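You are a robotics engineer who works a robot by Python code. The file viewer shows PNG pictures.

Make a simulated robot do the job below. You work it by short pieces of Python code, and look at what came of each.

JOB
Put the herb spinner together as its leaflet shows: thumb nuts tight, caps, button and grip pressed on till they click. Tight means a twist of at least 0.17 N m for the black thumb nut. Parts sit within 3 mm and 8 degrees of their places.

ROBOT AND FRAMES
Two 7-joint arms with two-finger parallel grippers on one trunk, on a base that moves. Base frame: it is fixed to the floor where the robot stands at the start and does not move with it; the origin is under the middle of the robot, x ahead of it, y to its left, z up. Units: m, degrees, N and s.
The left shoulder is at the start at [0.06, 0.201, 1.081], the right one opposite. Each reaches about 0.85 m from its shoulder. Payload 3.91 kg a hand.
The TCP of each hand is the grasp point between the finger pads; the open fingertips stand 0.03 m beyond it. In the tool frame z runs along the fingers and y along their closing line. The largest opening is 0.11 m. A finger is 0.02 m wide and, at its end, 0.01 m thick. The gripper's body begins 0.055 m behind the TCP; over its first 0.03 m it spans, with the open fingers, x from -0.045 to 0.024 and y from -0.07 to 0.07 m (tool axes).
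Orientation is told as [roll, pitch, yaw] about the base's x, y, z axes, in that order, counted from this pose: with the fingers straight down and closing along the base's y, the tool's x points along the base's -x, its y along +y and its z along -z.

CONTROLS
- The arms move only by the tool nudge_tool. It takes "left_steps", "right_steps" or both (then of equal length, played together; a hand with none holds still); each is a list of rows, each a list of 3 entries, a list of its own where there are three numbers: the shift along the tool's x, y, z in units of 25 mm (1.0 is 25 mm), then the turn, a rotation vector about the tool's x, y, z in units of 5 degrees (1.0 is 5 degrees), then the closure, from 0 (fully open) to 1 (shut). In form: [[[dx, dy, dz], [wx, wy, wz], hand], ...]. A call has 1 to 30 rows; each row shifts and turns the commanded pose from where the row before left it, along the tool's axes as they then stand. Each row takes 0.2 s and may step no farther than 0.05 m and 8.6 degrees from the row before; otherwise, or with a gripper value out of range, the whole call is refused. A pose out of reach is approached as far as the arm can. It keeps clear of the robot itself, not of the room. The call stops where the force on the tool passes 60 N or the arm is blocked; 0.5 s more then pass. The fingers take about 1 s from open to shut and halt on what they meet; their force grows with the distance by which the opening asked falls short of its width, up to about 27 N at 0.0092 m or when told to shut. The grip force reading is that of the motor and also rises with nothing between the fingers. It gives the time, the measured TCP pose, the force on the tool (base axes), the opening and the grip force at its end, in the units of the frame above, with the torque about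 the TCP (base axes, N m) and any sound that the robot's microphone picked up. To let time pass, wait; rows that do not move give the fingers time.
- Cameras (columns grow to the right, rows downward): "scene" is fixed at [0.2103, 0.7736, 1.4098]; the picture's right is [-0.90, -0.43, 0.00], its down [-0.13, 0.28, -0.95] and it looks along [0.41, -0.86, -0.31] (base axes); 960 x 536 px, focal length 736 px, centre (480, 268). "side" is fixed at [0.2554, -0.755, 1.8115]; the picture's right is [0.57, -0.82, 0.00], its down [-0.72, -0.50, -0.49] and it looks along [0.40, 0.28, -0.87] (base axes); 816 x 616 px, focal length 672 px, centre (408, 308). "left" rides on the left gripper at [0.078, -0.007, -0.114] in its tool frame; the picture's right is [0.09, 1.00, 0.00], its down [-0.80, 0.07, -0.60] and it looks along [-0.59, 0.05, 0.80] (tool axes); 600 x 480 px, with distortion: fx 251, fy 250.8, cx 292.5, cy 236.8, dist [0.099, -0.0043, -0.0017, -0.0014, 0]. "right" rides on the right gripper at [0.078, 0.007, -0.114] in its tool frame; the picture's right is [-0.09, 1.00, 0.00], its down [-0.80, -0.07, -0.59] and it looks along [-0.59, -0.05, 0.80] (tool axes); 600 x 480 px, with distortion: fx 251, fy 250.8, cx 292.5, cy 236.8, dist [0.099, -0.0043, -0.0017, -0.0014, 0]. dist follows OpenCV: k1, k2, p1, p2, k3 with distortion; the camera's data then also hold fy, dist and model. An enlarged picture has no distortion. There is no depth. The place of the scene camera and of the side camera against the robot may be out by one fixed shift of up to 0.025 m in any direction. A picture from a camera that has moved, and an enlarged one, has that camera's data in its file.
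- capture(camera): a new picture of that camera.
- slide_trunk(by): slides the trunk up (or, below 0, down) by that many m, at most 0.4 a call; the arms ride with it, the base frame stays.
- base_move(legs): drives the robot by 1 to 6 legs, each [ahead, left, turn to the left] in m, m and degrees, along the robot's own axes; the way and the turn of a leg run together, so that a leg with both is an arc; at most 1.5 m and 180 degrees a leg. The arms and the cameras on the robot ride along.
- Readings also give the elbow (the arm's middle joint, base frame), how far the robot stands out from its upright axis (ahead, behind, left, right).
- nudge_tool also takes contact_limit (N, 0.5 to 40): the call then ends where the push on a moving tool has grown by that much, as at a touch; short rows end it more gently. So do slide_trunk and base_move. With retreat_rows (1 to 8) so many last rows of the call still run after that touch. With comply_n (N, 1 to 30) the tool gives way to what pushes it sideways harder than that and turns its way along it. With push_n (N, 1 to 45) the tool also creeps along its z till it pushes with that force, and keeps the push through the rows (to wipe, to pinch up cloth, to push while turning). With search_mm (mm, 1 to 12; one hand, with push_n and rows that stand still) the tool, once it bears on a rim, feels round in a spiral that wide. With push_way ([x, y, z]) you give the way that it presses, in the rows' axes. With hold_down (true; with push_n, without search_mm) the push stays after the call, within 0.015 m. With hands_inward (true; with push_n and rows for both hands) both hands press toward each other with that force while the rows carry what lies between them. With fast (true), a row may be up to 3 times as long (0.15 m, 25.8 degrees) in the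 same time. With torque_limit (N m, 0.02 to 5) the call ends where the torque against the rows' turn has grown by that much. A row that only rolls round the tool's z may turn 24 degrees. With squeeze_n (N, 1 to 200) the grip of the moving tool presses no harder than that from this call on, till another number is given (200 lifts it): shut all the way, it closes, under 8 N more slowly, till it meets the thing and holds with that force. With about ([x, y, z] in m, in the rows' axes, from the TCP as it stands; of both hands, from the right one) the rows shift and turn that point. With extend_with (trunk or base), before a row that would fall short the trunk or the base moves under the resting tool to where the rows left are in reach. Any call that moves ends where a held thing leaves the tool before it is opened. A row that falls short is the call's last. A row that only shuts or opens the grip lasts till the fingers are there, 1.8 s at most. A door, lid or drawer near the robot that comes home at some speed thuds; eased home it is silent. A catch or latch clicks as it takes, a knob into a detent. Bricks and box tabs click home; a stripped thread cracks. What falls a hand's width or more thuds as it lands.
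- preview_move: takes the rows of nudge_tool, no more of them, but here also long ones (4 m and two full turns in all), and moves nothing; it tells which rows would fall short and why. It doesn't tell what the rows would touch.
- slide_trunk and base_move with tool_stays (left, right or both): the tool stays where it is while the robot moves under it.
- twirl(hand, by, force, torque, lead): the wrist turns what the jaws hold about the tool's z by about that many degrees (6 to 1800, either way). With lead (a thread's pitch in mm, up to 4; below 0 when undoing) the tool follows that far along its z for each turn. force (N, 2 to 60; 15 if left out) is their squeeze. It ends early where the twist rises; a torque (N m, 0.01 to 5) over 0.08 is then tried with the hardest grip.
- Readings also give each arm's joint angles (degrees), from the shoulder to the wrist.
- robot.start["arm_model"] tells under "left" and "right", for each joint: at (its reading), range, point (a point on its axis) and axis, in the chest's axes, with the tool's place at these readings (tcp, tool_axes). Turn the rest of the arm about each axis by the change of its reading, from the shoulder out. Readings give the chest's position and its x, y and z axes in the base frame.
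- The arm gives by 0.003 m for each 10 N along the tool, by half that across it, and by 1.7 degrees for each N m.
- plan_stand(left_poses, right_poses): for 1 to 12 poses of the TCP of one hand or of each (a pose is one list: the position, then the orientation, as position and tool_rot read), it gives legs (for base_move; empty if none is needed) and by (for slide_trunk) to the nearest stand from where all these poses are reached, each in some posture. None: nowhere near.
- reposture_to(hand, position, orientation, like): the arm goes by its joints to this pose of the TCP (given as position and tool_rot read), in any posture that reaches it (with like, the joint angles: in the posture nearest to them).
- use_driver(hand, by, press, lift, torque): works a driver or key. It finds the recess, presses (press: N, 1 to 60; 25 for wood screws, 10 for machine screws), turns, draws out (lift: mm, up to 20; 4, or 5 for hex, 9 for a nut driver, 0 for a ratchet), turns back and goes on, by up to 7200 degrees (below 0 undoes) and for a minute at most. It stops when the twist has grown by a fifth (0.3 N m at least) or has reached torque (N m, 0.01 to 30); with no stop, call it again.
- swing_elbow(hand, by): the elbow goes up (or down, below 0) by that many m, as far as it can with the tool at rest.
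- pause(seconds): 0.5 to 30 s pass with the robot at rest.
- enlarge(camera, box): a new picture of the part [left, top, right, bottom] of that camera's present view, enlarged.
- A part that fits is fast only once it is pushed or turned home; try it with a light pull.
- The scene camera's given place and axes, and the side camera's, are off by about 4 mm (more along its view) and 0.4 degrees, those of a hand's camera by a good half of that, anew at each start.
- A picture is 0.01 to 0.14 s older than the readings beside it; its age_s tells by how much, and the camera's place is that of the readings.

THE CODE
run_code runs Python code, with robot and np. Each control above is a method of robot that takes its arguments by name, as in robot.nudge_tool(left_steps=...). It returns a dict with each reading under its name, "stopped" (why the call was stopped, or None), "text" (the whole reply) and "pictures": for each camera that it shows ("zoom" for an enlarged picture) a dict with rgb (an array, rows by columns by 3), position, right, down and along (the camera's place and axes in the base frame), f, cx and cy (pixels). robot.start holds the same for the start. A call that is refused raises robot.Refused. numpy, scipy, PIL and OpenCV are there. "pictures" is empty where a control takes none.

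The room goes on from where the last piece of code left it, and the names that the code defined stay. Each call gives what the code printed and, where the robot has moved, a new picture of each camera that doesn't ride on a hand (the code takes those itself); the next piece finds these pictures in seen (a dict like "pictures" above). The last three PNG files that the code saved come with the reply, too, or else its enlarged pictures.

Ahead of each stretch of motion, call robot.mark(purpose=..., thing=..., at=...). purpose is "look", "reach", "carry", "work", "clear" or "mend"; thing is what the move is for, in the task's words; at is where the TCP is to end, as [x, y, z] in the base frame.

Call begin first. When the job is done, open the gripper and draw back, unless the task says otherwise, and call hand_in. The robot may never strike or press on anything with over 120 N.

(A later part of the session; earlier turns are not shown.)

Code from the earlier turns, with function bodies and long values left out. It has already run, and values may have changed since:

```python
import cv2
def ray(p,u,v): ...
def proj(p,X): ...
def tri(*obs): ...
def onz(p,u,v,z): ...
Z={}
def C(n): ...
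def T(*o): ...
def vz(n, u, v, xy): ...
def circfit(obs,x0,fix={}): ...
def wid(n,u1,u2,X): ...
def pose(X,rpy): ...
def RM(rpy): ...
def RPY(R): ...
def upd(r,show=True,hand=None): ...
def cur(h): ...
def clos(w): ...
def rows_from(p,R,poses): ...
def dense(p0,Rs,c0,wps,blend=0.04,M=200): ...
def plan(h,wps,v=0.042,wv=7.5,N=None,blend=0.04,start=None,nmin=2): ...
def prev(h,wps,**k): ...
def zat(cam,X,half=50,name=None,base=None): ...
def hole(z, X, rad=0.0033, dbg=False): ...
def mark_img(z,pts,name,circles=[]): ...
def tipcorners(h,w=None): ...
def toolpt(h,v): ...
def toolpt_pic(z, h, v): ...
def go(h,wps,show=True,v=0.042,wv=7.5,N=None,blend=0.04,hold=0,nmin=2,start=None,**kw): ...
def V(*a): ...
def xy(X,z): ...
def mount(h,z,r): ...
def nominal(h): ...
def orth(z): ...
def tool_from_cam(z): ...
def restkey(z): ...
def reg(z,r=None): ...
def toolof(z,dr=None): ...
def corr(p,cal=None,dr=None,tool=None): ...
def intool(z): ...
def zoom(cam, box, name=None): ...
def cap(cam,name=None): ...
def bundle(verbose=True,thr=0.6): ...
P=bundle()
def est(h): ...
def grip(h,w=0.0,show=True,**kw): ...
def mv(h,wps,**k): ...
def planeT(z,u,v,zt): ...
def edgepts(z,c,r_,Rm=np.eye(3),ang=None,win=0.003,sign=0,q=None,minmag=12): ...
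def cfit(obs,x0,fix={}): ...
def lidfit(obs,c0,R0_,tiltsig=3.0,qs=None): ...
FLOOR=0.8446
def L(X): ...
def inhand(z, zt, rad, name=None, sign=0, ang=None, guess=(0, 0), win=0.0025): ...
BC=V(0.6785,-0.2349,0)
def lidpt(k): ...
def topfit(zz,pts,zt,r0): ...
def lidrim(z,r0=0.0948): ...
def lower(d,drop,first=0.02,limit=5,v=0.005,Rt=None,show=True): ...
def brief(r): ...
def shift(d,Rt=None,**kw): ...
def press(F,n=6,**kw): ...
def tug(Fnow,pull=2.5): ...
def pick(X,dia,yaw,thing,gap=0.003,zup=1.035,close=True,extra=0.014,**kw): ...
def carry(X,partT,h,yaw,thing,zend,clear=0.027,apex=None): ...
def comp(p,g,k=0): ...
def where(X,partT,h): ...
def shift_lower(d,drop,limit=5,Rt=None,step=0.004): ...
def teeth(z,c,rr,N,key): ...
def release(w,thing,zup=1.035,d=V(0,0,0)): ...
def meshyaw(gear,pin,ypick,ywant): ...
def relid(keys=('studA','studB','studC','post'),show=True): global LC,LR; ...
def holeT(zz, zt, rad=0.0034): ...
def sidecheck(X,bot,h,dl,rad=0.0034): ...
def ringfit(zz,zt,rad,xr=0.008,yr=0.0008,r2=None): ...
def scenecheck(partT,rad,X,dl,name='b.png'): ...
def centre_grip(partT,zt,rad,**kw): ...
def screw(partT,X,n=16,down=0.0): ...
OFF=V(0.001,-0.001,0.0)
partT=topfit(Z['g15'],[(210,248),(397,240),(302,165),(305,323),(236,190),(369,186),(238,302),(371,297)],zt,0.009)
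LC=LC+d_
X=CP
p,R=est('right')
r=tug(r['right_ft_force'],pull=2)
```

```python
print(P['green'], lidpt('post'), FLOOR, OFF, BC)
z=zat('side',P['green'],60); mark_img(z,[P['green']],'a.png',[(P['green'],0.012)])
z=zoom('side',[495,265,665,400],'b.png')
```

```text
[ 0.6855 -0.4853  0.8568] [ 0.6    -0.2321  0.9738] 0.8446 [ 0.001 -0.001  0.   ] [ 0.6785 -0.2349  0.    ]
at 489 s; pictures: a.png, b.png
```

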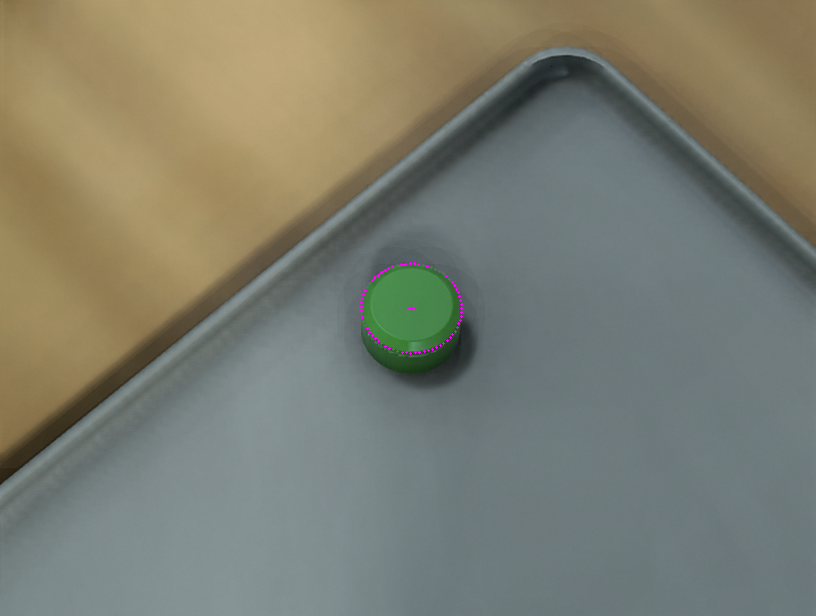

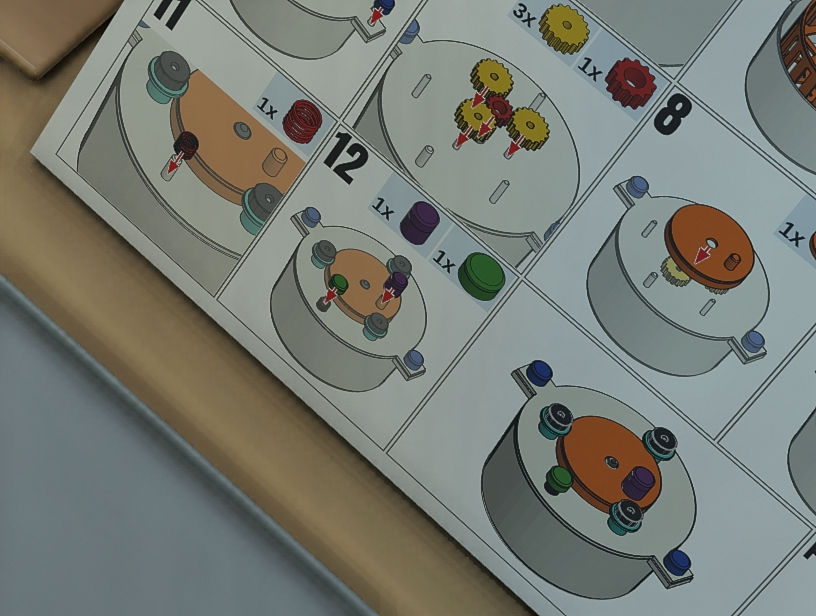

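```python
r=release(0.033,"purple grip",zup=1.055,d=V(0,0,-0.0008)); print(r['right_ft_force'],r['right_grip_width'],r.get('heard'))
Z['g16'],zt=pick(P['green'],0.024,77,"green button",gap=0.003,zup=1.055)
z=zoom('scene',[435,280,565,360],'b.png')
```

```text
[0.0, -1.4, -0.5] 0.0326 None
at [ 0.6852 -0.4859  0.8752] off mm [-0.3 -0.6 -2.9] None F [0.2, -0.6, -0.5] yaw 77.1 q7 -93.5
width 0.0232 gf 27.2 F [0.0, 0.3, 0.8]
zt 0.01917706696657351
at 495 s; pictures: scene, side, a.png, b.png
```

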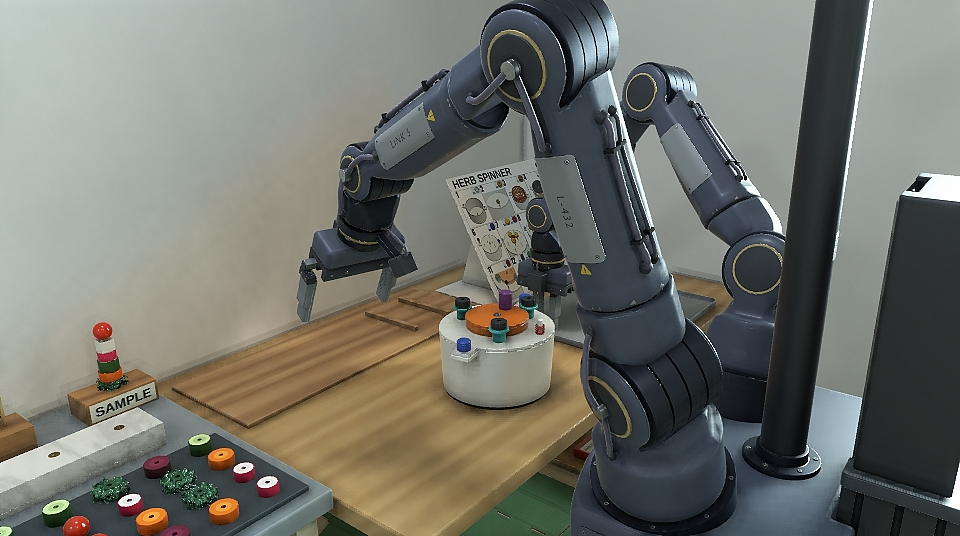

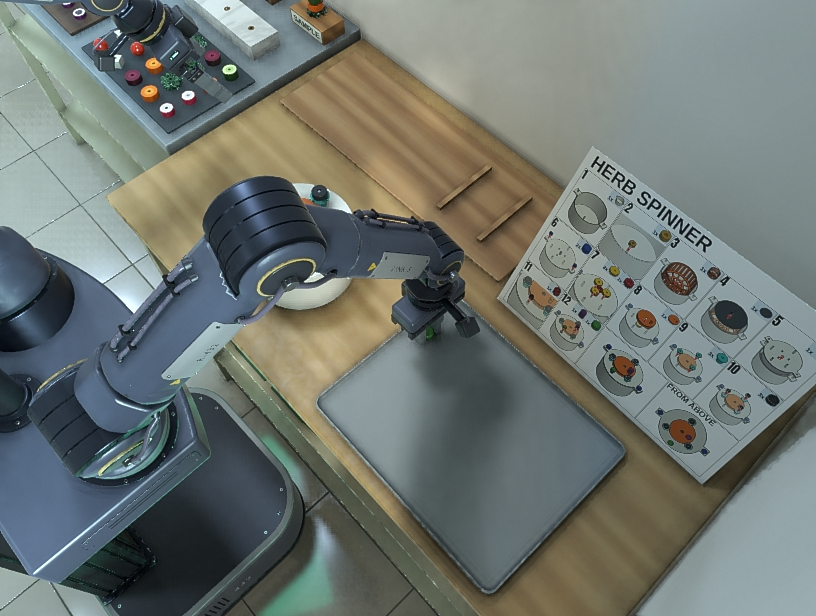

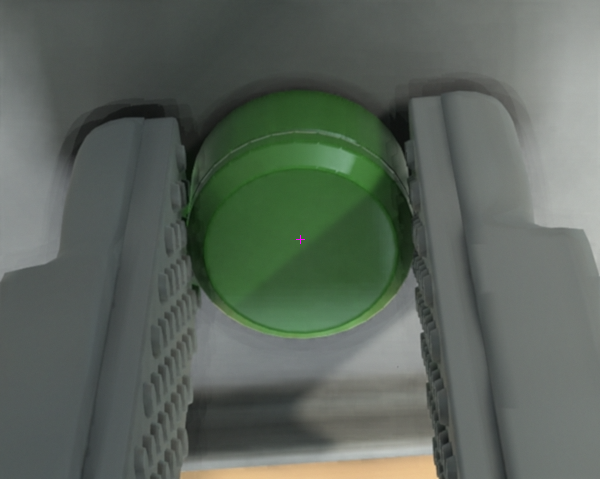

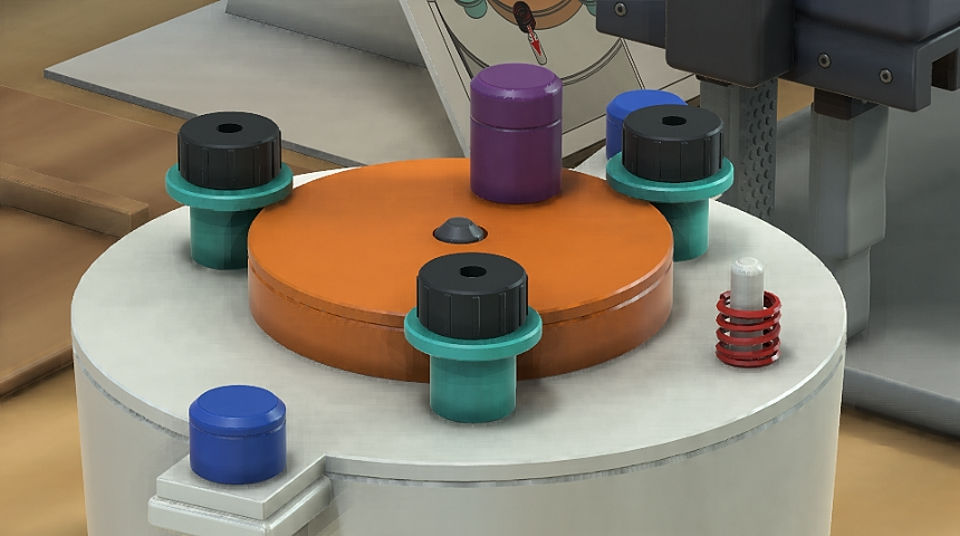

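```python
from PIL import Image, ImageDraw
zz=Z['g16']; im=zz['rgb'][70:360,160:440].astype(np.float32)
g=im[...,1]; g=np.clip((g-30)/(130-30),0,1)*255
big=cv2.resize(g.astype(np.uint8),None,fx=3,fy=3,interpolation=cv2.INTER_CUBIC)
I=Image.fromarray(big).convert('RGB'); d=ImageDraw.Draw(I)
pts=[(300,167),(205,255),(395,248),(300,333),(235,190),(365,187),(232,308),(368,305)]
for u,v in pts:
    x=(u-160+0.5)*3-0.5; y=(v-70+0.5)*3-0.5; d.ellipse([x-2,y-2,x+2,y+2],fill=(255,0,255))
I.save('a.png')
partT=topfit(zz,pts,zt+0.001,0.010); print(partT)
```

```text
in hand (array([-0.0023, -0.0002,  0.0202,  0.01  ]), 0.08, 8, 8)
[-0.0023 -0.0002  0.0202]
at 495 s; pictures: a.png
```

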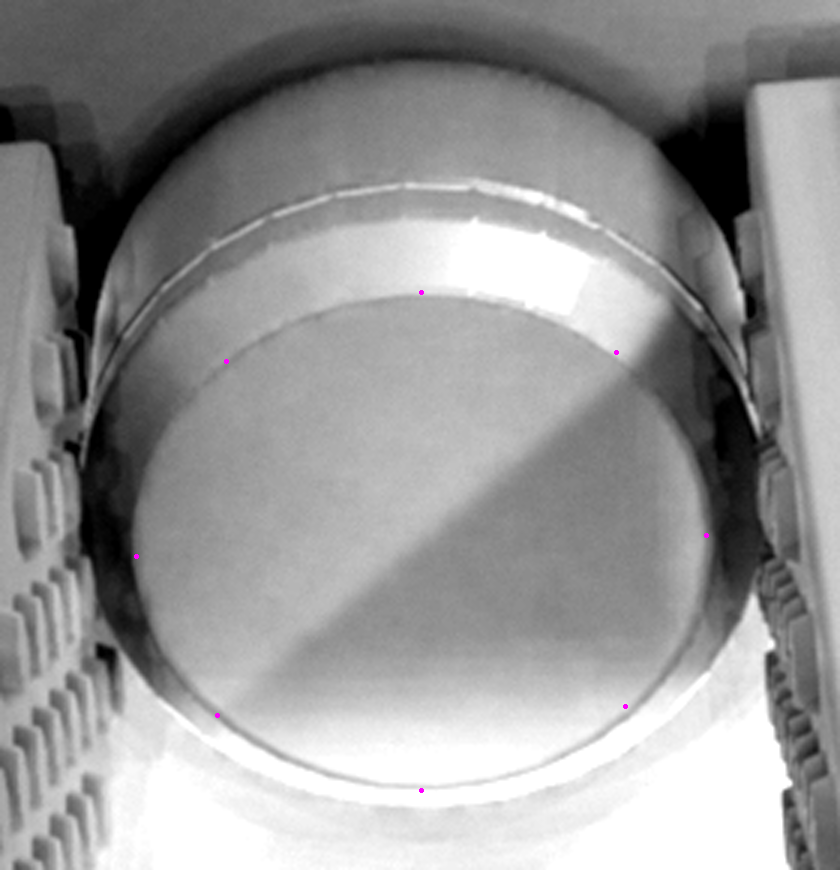

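```python
def bp(pl): return [((x+0.5)/3-0.5+160,(y+0.5)/3-0.5+70) for x,y in pl]
top=bp([(421,294),(133,545),(711,540),(421,787),(228,363),(614,358),(217,716),(629,711),(330,309),(520,309)])
cham=bp([(421,219),(345,225),(275,246),(214,277),(165,320),(475,221),(545,235),(608,262),(668,302)])
seam=bp([(405,186),(337,193),(272,215),(213,246),(160,290),(472,188),(540,203),(600,228),(665,272)])
bot=bp([(421,61),(340,70),(270,96),(210,132),(160,180),(500,68),(580,98),(650,142)])
q=intool(zz)
for ztop in (0.017,0.018,0.0192,0.0202):
    f=cfit([(q,top)],[0,0,ztop,0.01],{'z':ztop}); c=f[0]
    out=[]
    for nm,pl in (('cham',cham),('seam',seam),('bot',bot)):
        best=None
        for zq in np.arange(0.015,0.045,0.0001):
            e=np.array([np.linalg.norm(onz(q,u,v,zq)[:2]-c[:2])-0.012 for u,v in pl])
            if best is None or (e**2).mean()<best[0]: best=((e**2).mean(),zq)
        out.append((nm,round(best[1],4),round(np.sqrt(best[0])*1000,2)))
    print(ztop,np.round(c,4),f[1:],out)
p,R=est('right'); print(p, 'floor in tool z', p[2]-FLOOR)
```

```text
0.017 [-0.0004  0.      0.017   0.0097] (0.04, 10, 10) [('cham', np.float64(0.0181), np.float64(0.06)), ('seam', np.float64(0.0204), np.float64(0.03)), ('bot', np.float64(0.0296), np.float64(0.07))]
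0.018 [-0.001  -0.      0.018   0.0098] (0.04, 10, 10) [('cham', np.float64(0.0193), np.float64(0.06)), ('seam', np.float64(0.0216), np.float64(0.02)), ('bot', np.float64(0.0309), np.float64(0.07))]
0.0192 [-0.0018 -0.0001  0.0192  0.0099] (0.04, 10, 10) [('cham', np.float64(0.0207), np.float64(0.05)), ('seam', np.float64(0.0231), np.float64(0.03)), ('bot', np.float64(0.0325), np.float64(0.05))]
0.0202 [-0.0024 -0.0002  0.0202  0.01  ] (0.04, 10, 10) [('cham', np.float64(0.0219), np.float64(0.06)), ('seam', np.float64(0.0243), np.float64(0.03)), ('bot', np.float64(0.0338), np.float64(0.05))]
[ 0.6851 -0.4863  0.876 ] floor in tool z 0.03136970359337876
at 495 s; pictures: none, as the robot has not moved
```

```python
partT=V(-0.0018,-0.0001,0.0192); hG=0.0135
X=lidpt('post')
zz,dl,botp=carry(X,partT,hG,-4,"green button",0.964,clear=0.006,apex=1.045)
z=scenecheck(partT,0.010,X,dl)
```

```text
None w 0.0232 rot [-0.2, 0.1, -4.2] q7 23.5 lid fit [ 1.3 -0.6 -1.2] (0.27, 54, 75)
pin-part mm [ 2.3 -3.9 -8.1]
at 498 s; pictures: scene, side, a.png, b.png
```

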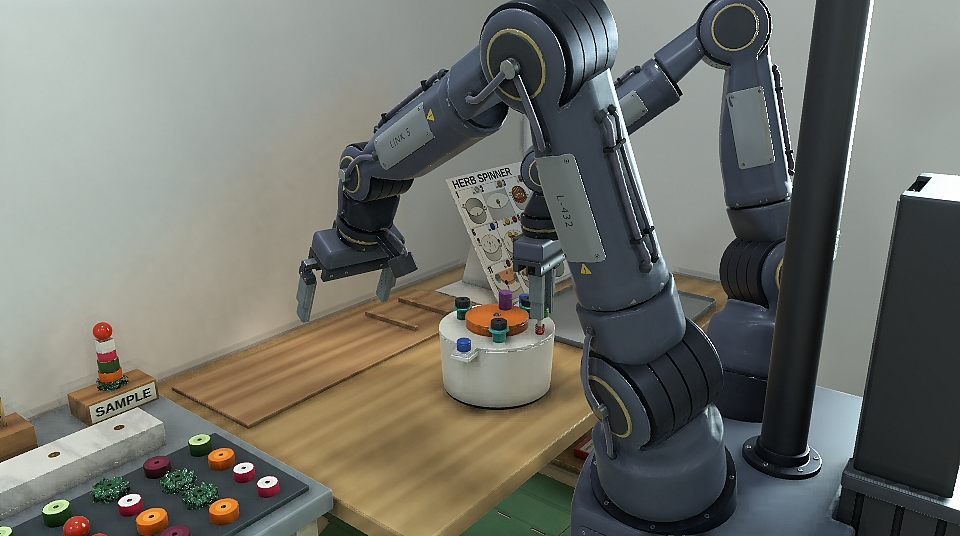

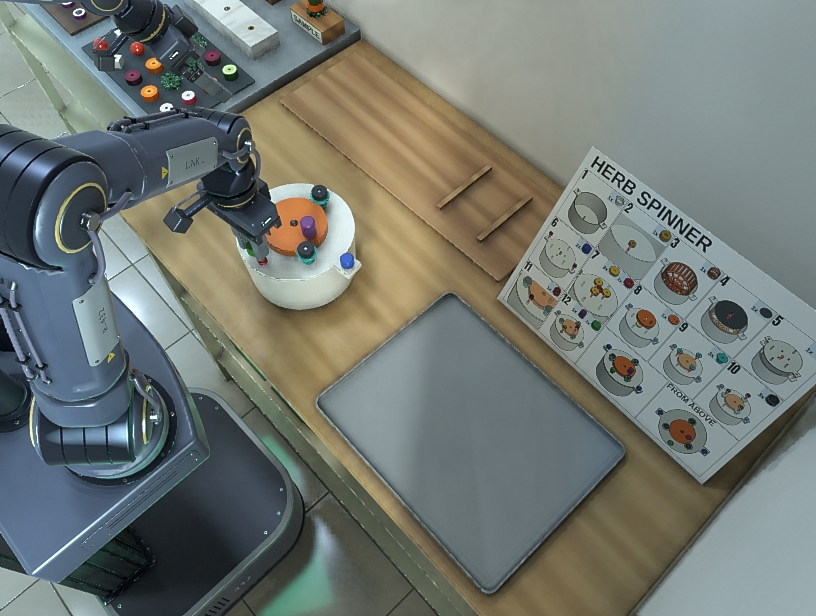

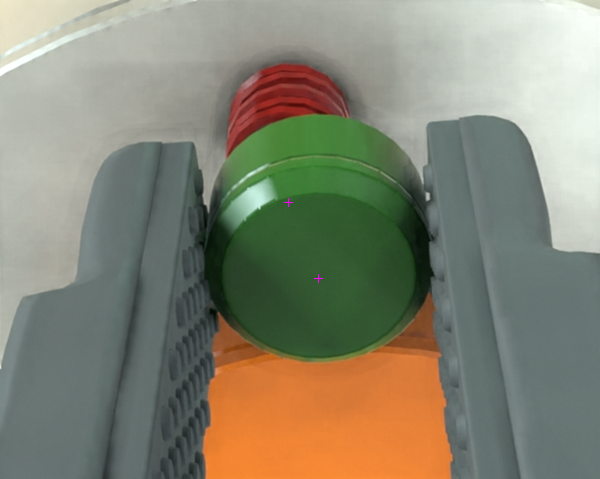

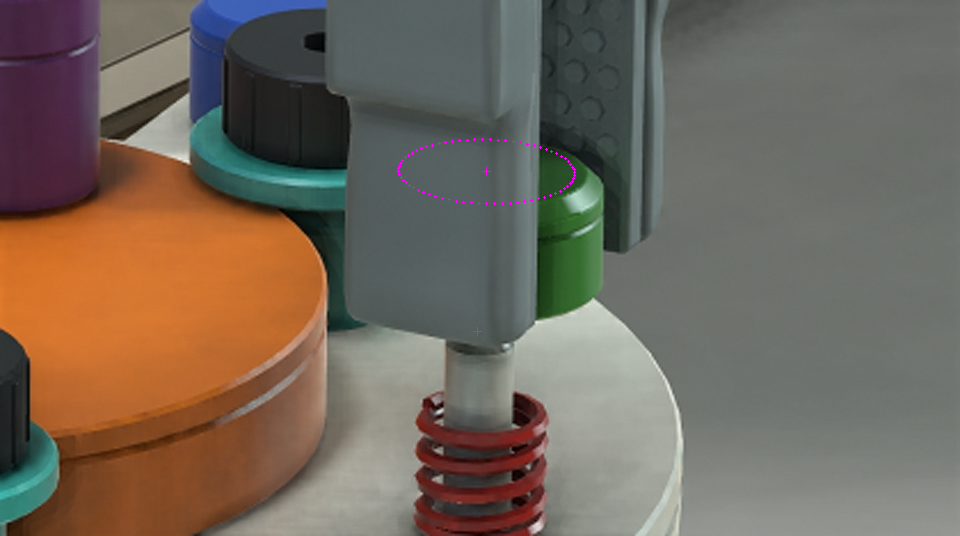

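```python
partT=V(-0.0007,0.0,0.0177)
p,R=est('right')
Xs=X+dl
mark_img(zz,[Xs,Xs-V(0,0,0.025)],'a.png',[(Xs-V(0,0,0.024),0.0075),(Xs-V(0,0,0.011),0.0075),(p+R@partT,0.0098),(p+R@(partT+V(0,0,0.0130)),0.012)])
I=Image.open('a.png').crop((170,40,470,380)).resize((900,1020),Image.BICUBIC); I.save('a.png')
e=where(X,partT,hG)
```

```text
lid fit [ 1.3 -0.6 -1.2] (0.23, 54, 75) pin tip - part bottom mm [ 3.4 -4.1 -9.6]
at 498 s; pictures: a.png
```

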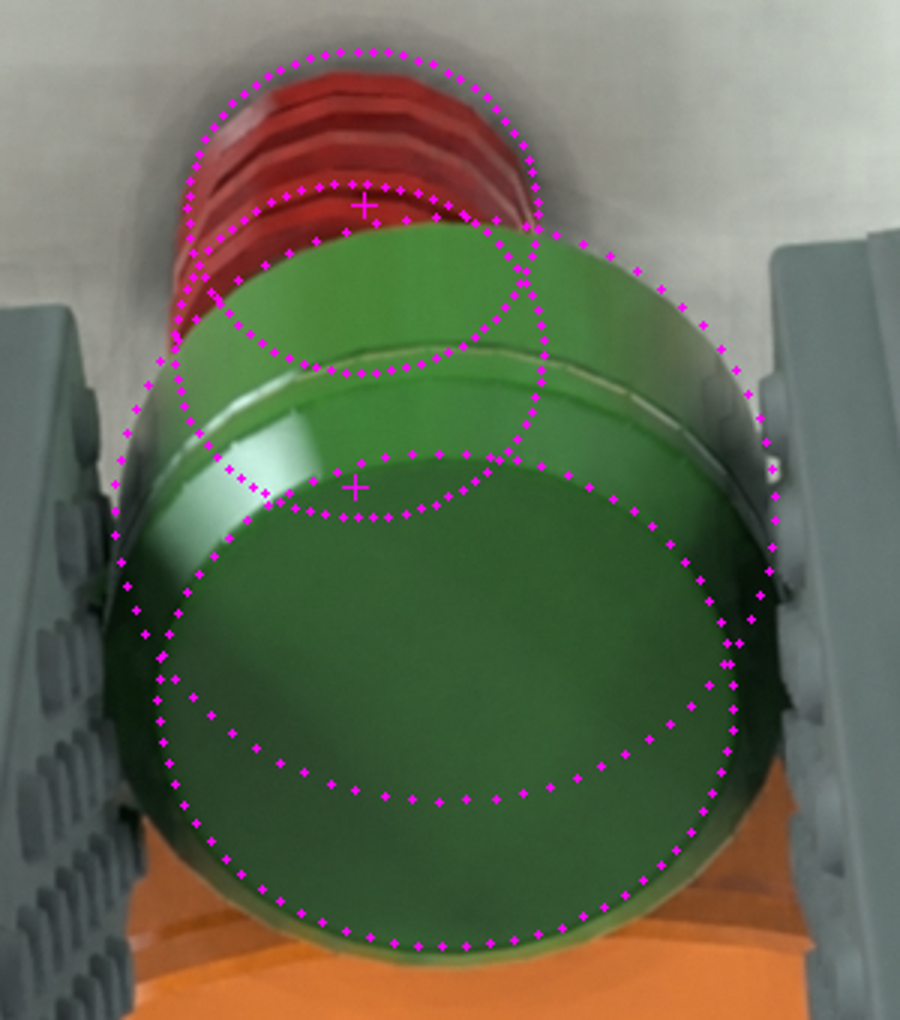

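```python
r=shift_lower(V(0.0036,-0.0042,0),0.018,limit=6)
e=where(X,partT,hG)
z=scenecheck(partT,0.010,X,dl)
p,R=est('right'); zz=zat('right',p+R@partT,50,'a.png')
```

```text
went [ 5.7 -6.6 -8.6] F [-0.2, 0.5, 0.3] M [-0.01, -0.02, -0.01] stop: stopped in row 6 (ri None
lid fit [ 0.3 -0.4 -1.5] (0.26, 58, 79) pin tip - part bottom mm [-3.4  2.7 -1.3]
at 500 s; pictures: scene, side, b.png, a.png
```

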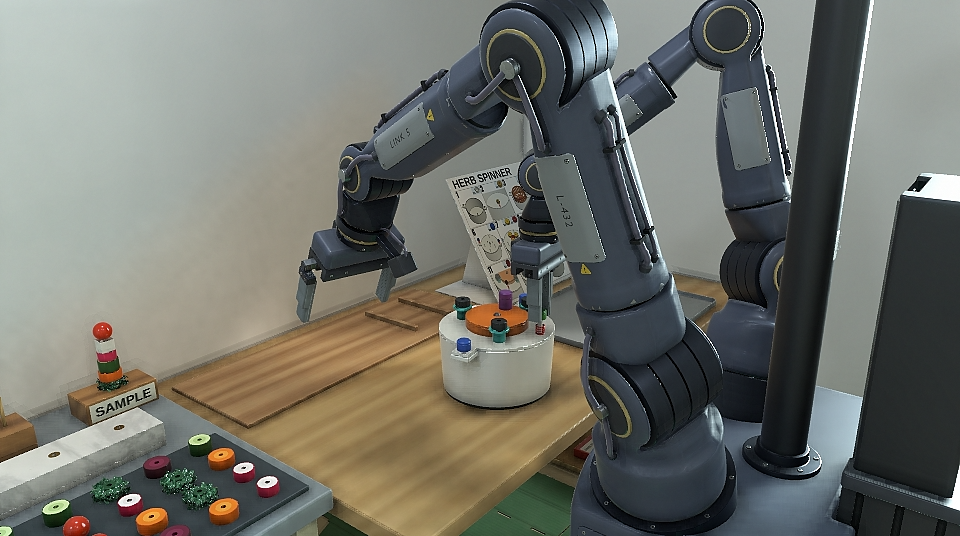

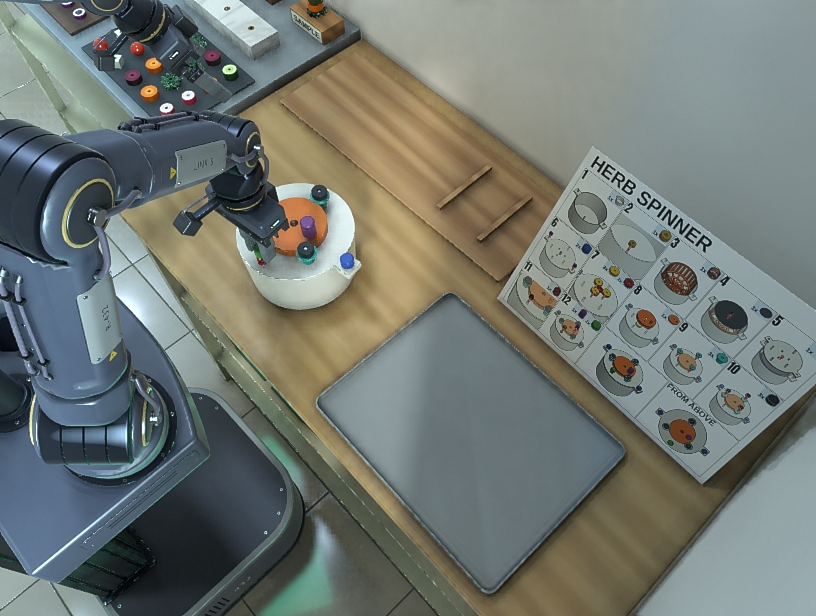

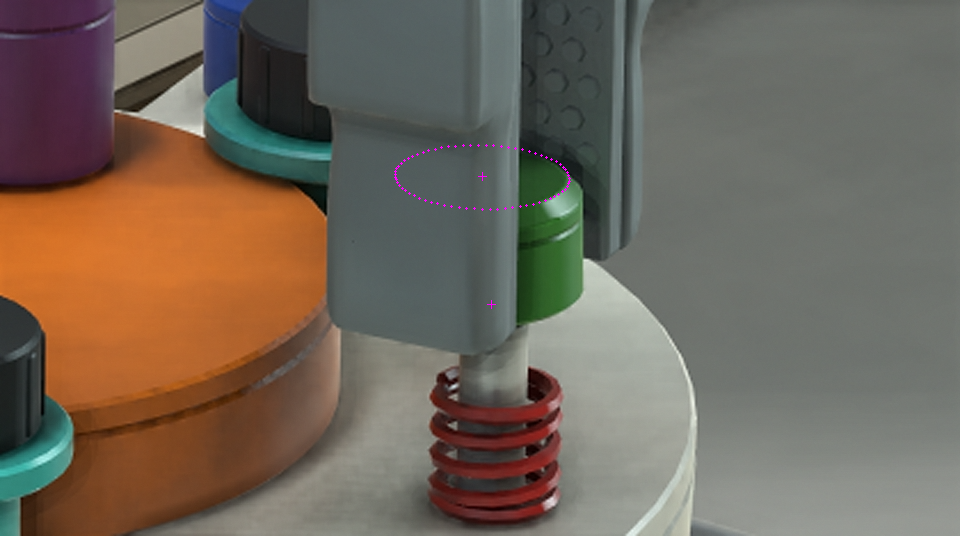

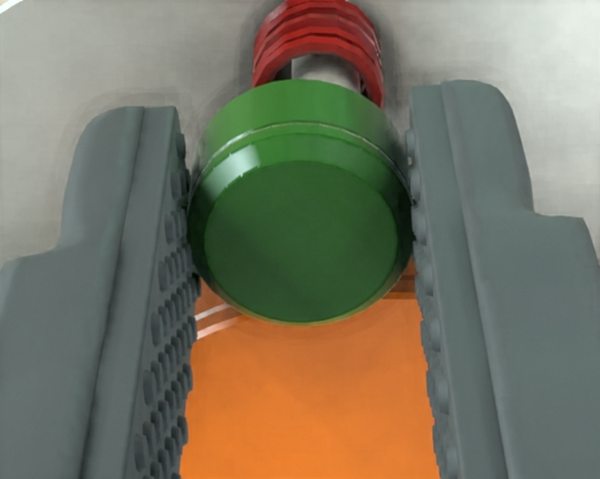

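```python
z=cap('right'); p,R=toolof(z)
zz=zat('right',p+R@(partT+V(0,0,0.022)),40,base=z)
b=p+R@(partT+V(0,0,hG)); Xs=b+V(-0.0031,0.0027,-0.0005)
mark_img(zz,[Xs],'a.png',[(Xs-V(0,0,0.024),0.004),(Xs-V(0,0,0.016),0.004),(Xs-V(0,0,0.024),0.0075)])
I=Image.open('a.png').crop((150,30,470,290)).resize((960,780),Image.BICUBIC); I.save('a.png')
Image.fromarray(zz['rgb']).crop((150,30,470,290)).resize((960,780),Image.BICUBIC).save('b.png')
print(p,b)
```

```text
[ 0.603  -0.235   1.0049] [ 0.6036 -0.2352  0.9737]
at 500 s; pictures: a.png, b.png
```

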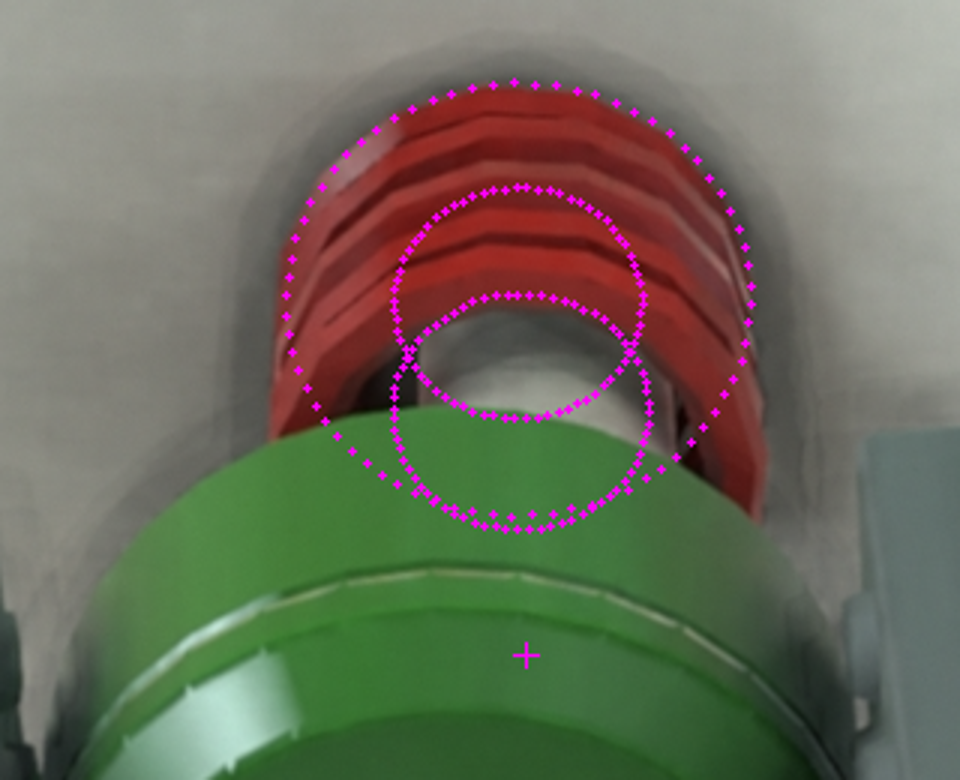

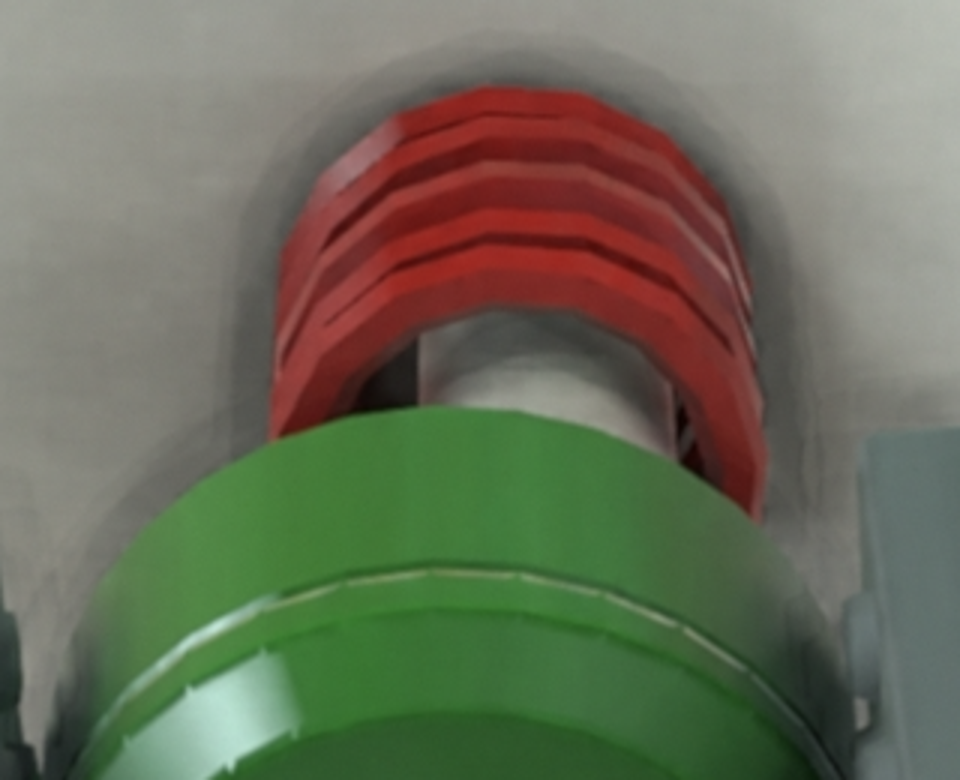

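```python
r=shift_lower(V(-0.0034,0.0034,0),0.011,limit=6,step=0.003)
e=where(X,partT,hG)
z=scenecheck(partT,0.010,X,dl)
p,R=est('right'); zz=zat('right',p+R@(partT+V(0,0,0.015)),45,'a.png'); print(p)
```

```text
went [-3.9  3.1 -8.4] F [0.3, 0.1, 2.6] M [-0.04, -0.06, 0.0] stop:  snap
lid fit [-0.4 -1.1 -1.1] (0.17, 61, 73) pin tip - part bottom mm [-0.1 -1.1  7.5]
[ 0.599  -0.2319  0.9965]
at 501 s; pictures: scene, side, b.png, a.png
```

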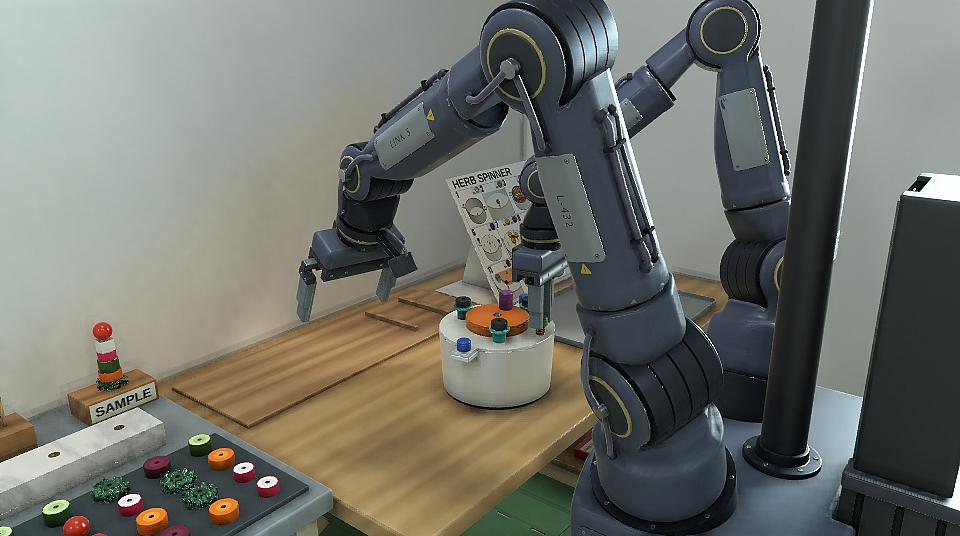

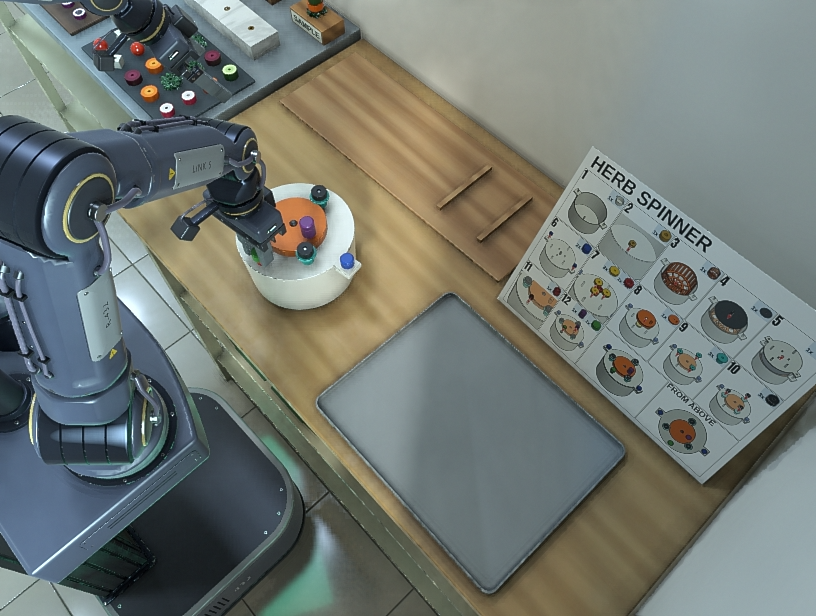

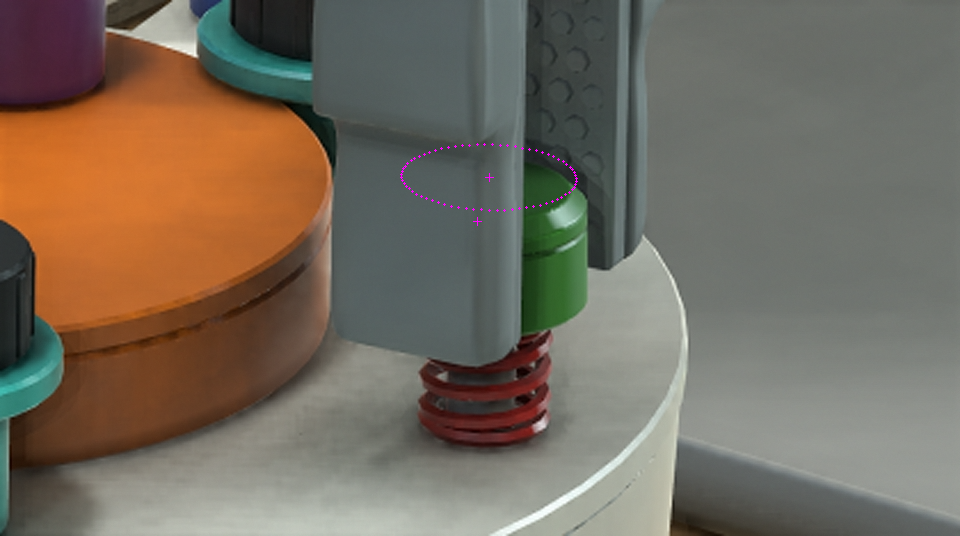

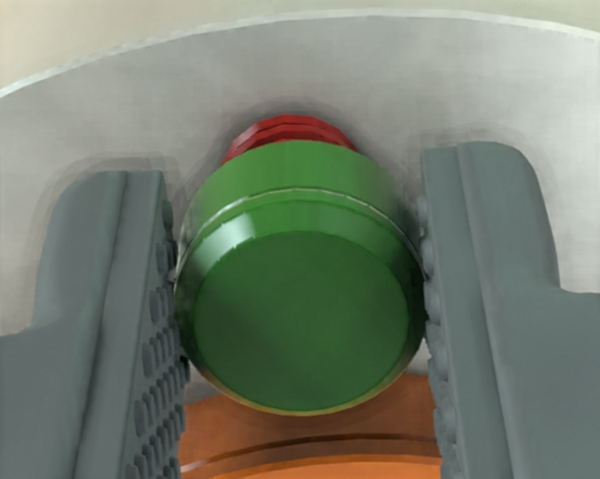

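```python
p,R=est('right')
robot.mark(purpose="work",thing="green button",at=L(p+V(0,0,-0.001)))
r=press(12,n=5)
print(r['right_ft_force'], r.get('heard'), r['right_grip_width'])
z=zoom('scene',[500,295,580,345],'b.png')
r=tug(r['right_ft_force'],pull=2.5)
print(r['right_ft_force'],r['right_grip_width'])
z=zoom('scene',[500,295,580,345],'a.png')
```

```text
time: 502.4 | right_position: [0.5993, -0.2313, 0.9965] | right_tool_rot: [-0.2, 0.0, -4.2] | right_ft_force: [-1.1, -0.7, 10.7] | right_mean force: [-2.2, -0.65, 10.53] | right_moment: [-0.05, 0.0, 0.01] | right_grip_width: 0.0232 | right_grip_force: 27.2
went [-0.1 -0.  -0.1] [ 0.599  -0.2319  0.9964]
[-1.1, -0.7, 10.7] None 0.0232
pull: mean F [0.48, 0.41, -0.48] went [1.4 0.3 1.4] None
[0.1, 0.6, -1.5] 0.0232
at 503 s; pictures: scene, side, b.png, a.png
```

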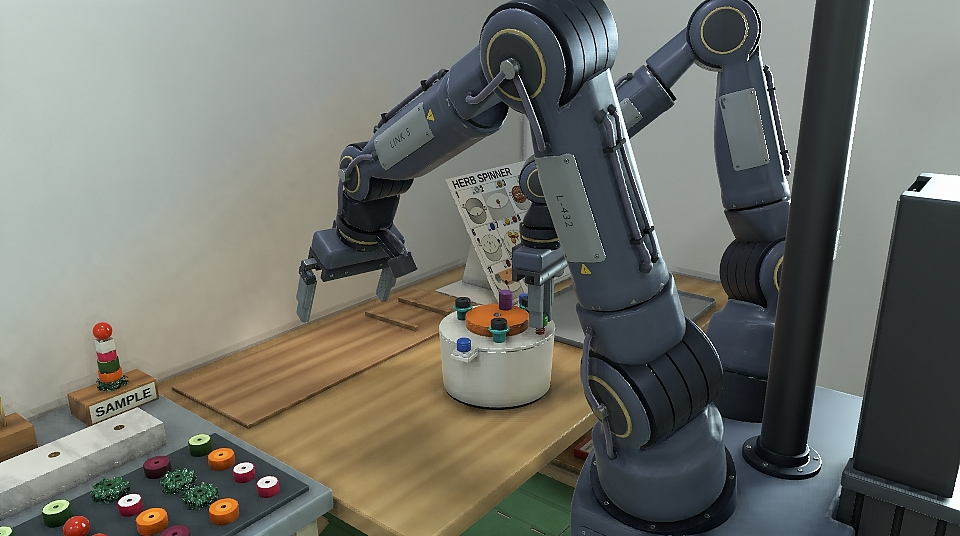

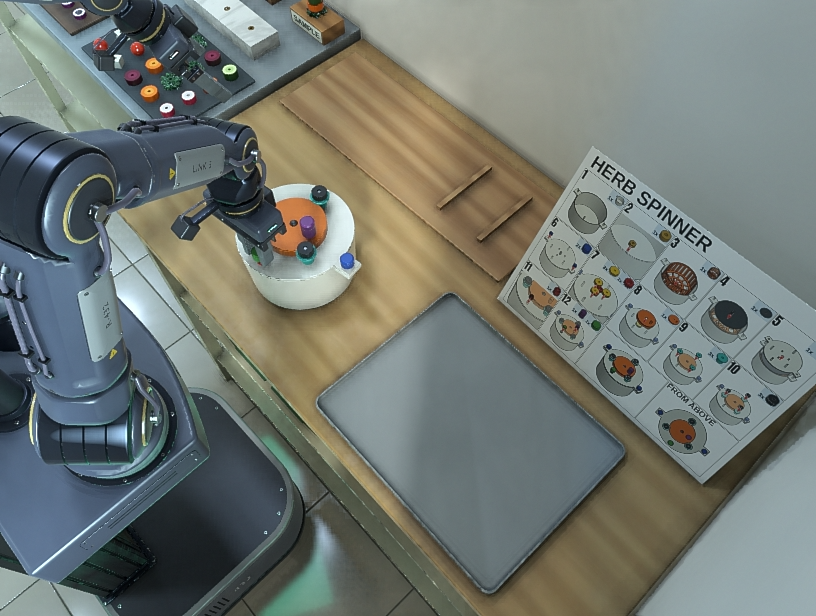

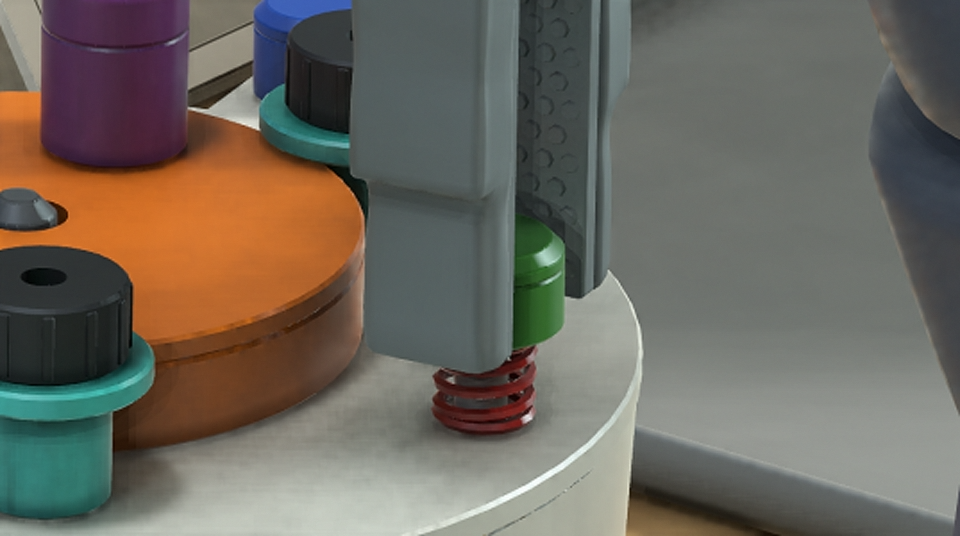

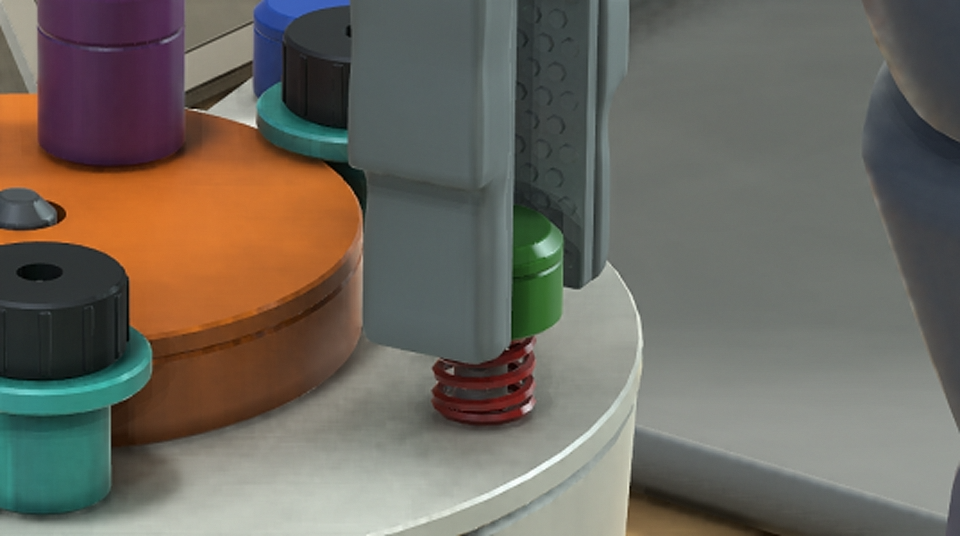

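```python
r=release(0.040,"green button",zup=1.11,d=V(-0.0003,0,-0.0018)); print(r['right_ft_force'],r['right_grip_width'],r.get('heard'))
p,R=est('right')
r=mv('right',[(xy(p,1.04),None,clos(0.05),0.015),(xy(p,1.11),None,clos(0.09))],show=False); print(r['stopped'],r['right_position'],r['right_grip_width'],r['right_ft_force'],r.get('heard'))
z=zoom('scene',[435,280,565,360],'a.png')
z=zoom('side',[225,175,385,305],'b.png')
z=zat('right',LC+V(0,0,0.015),150,'c.png')
```

```text
[-0.3, 0.5, -0.1] 0.04 None
None [0.5991, -0.2312, 1.112] 0.0895 [0.3, 0.4, -0.2] None
at 506 s; pictures: scene, side, a.png, b.png, c.png
```

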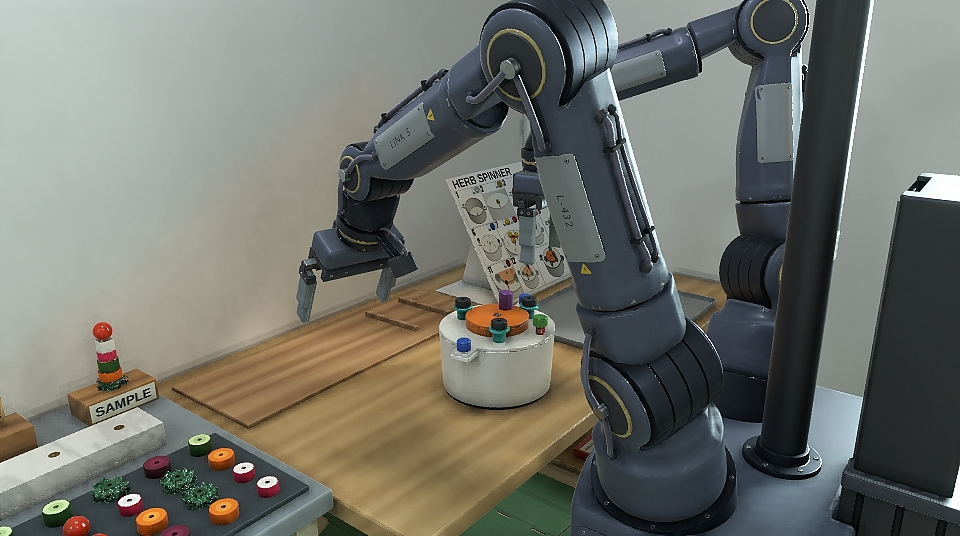

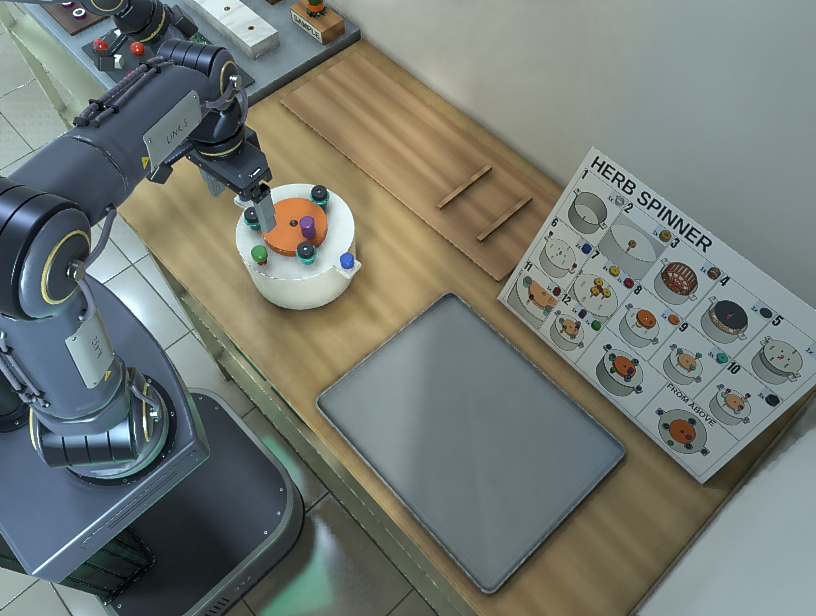

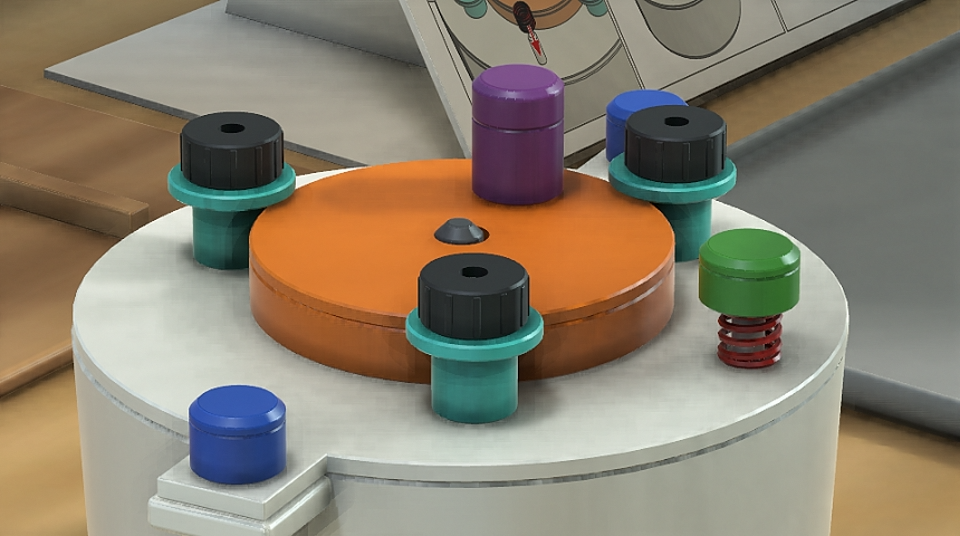

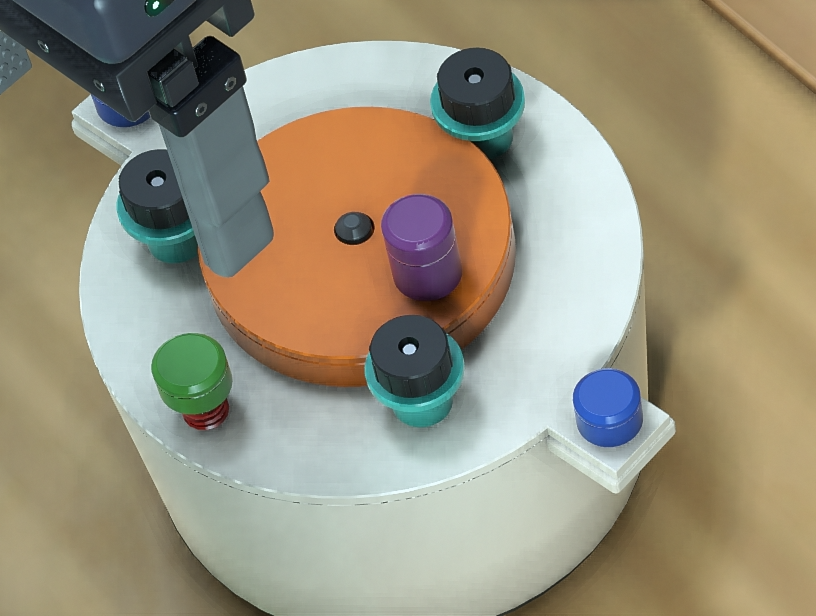

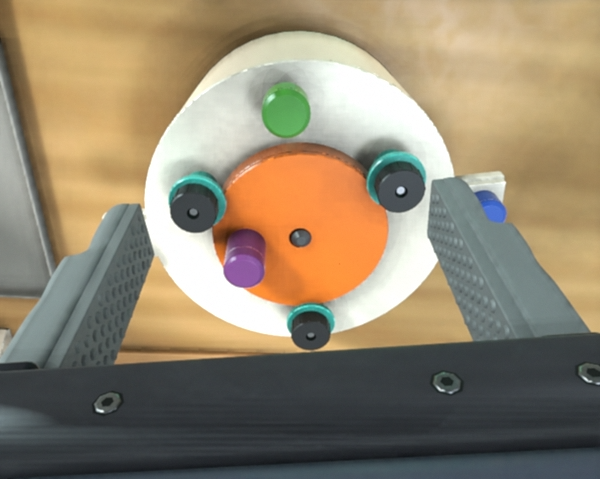

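```python
z=zoom('side',[580,335,730,465],'a.png')
z=zoom('scene',[425,280,575,415],'b.png')
```

```text
at 506 s; pictures: a.png, b.png
```

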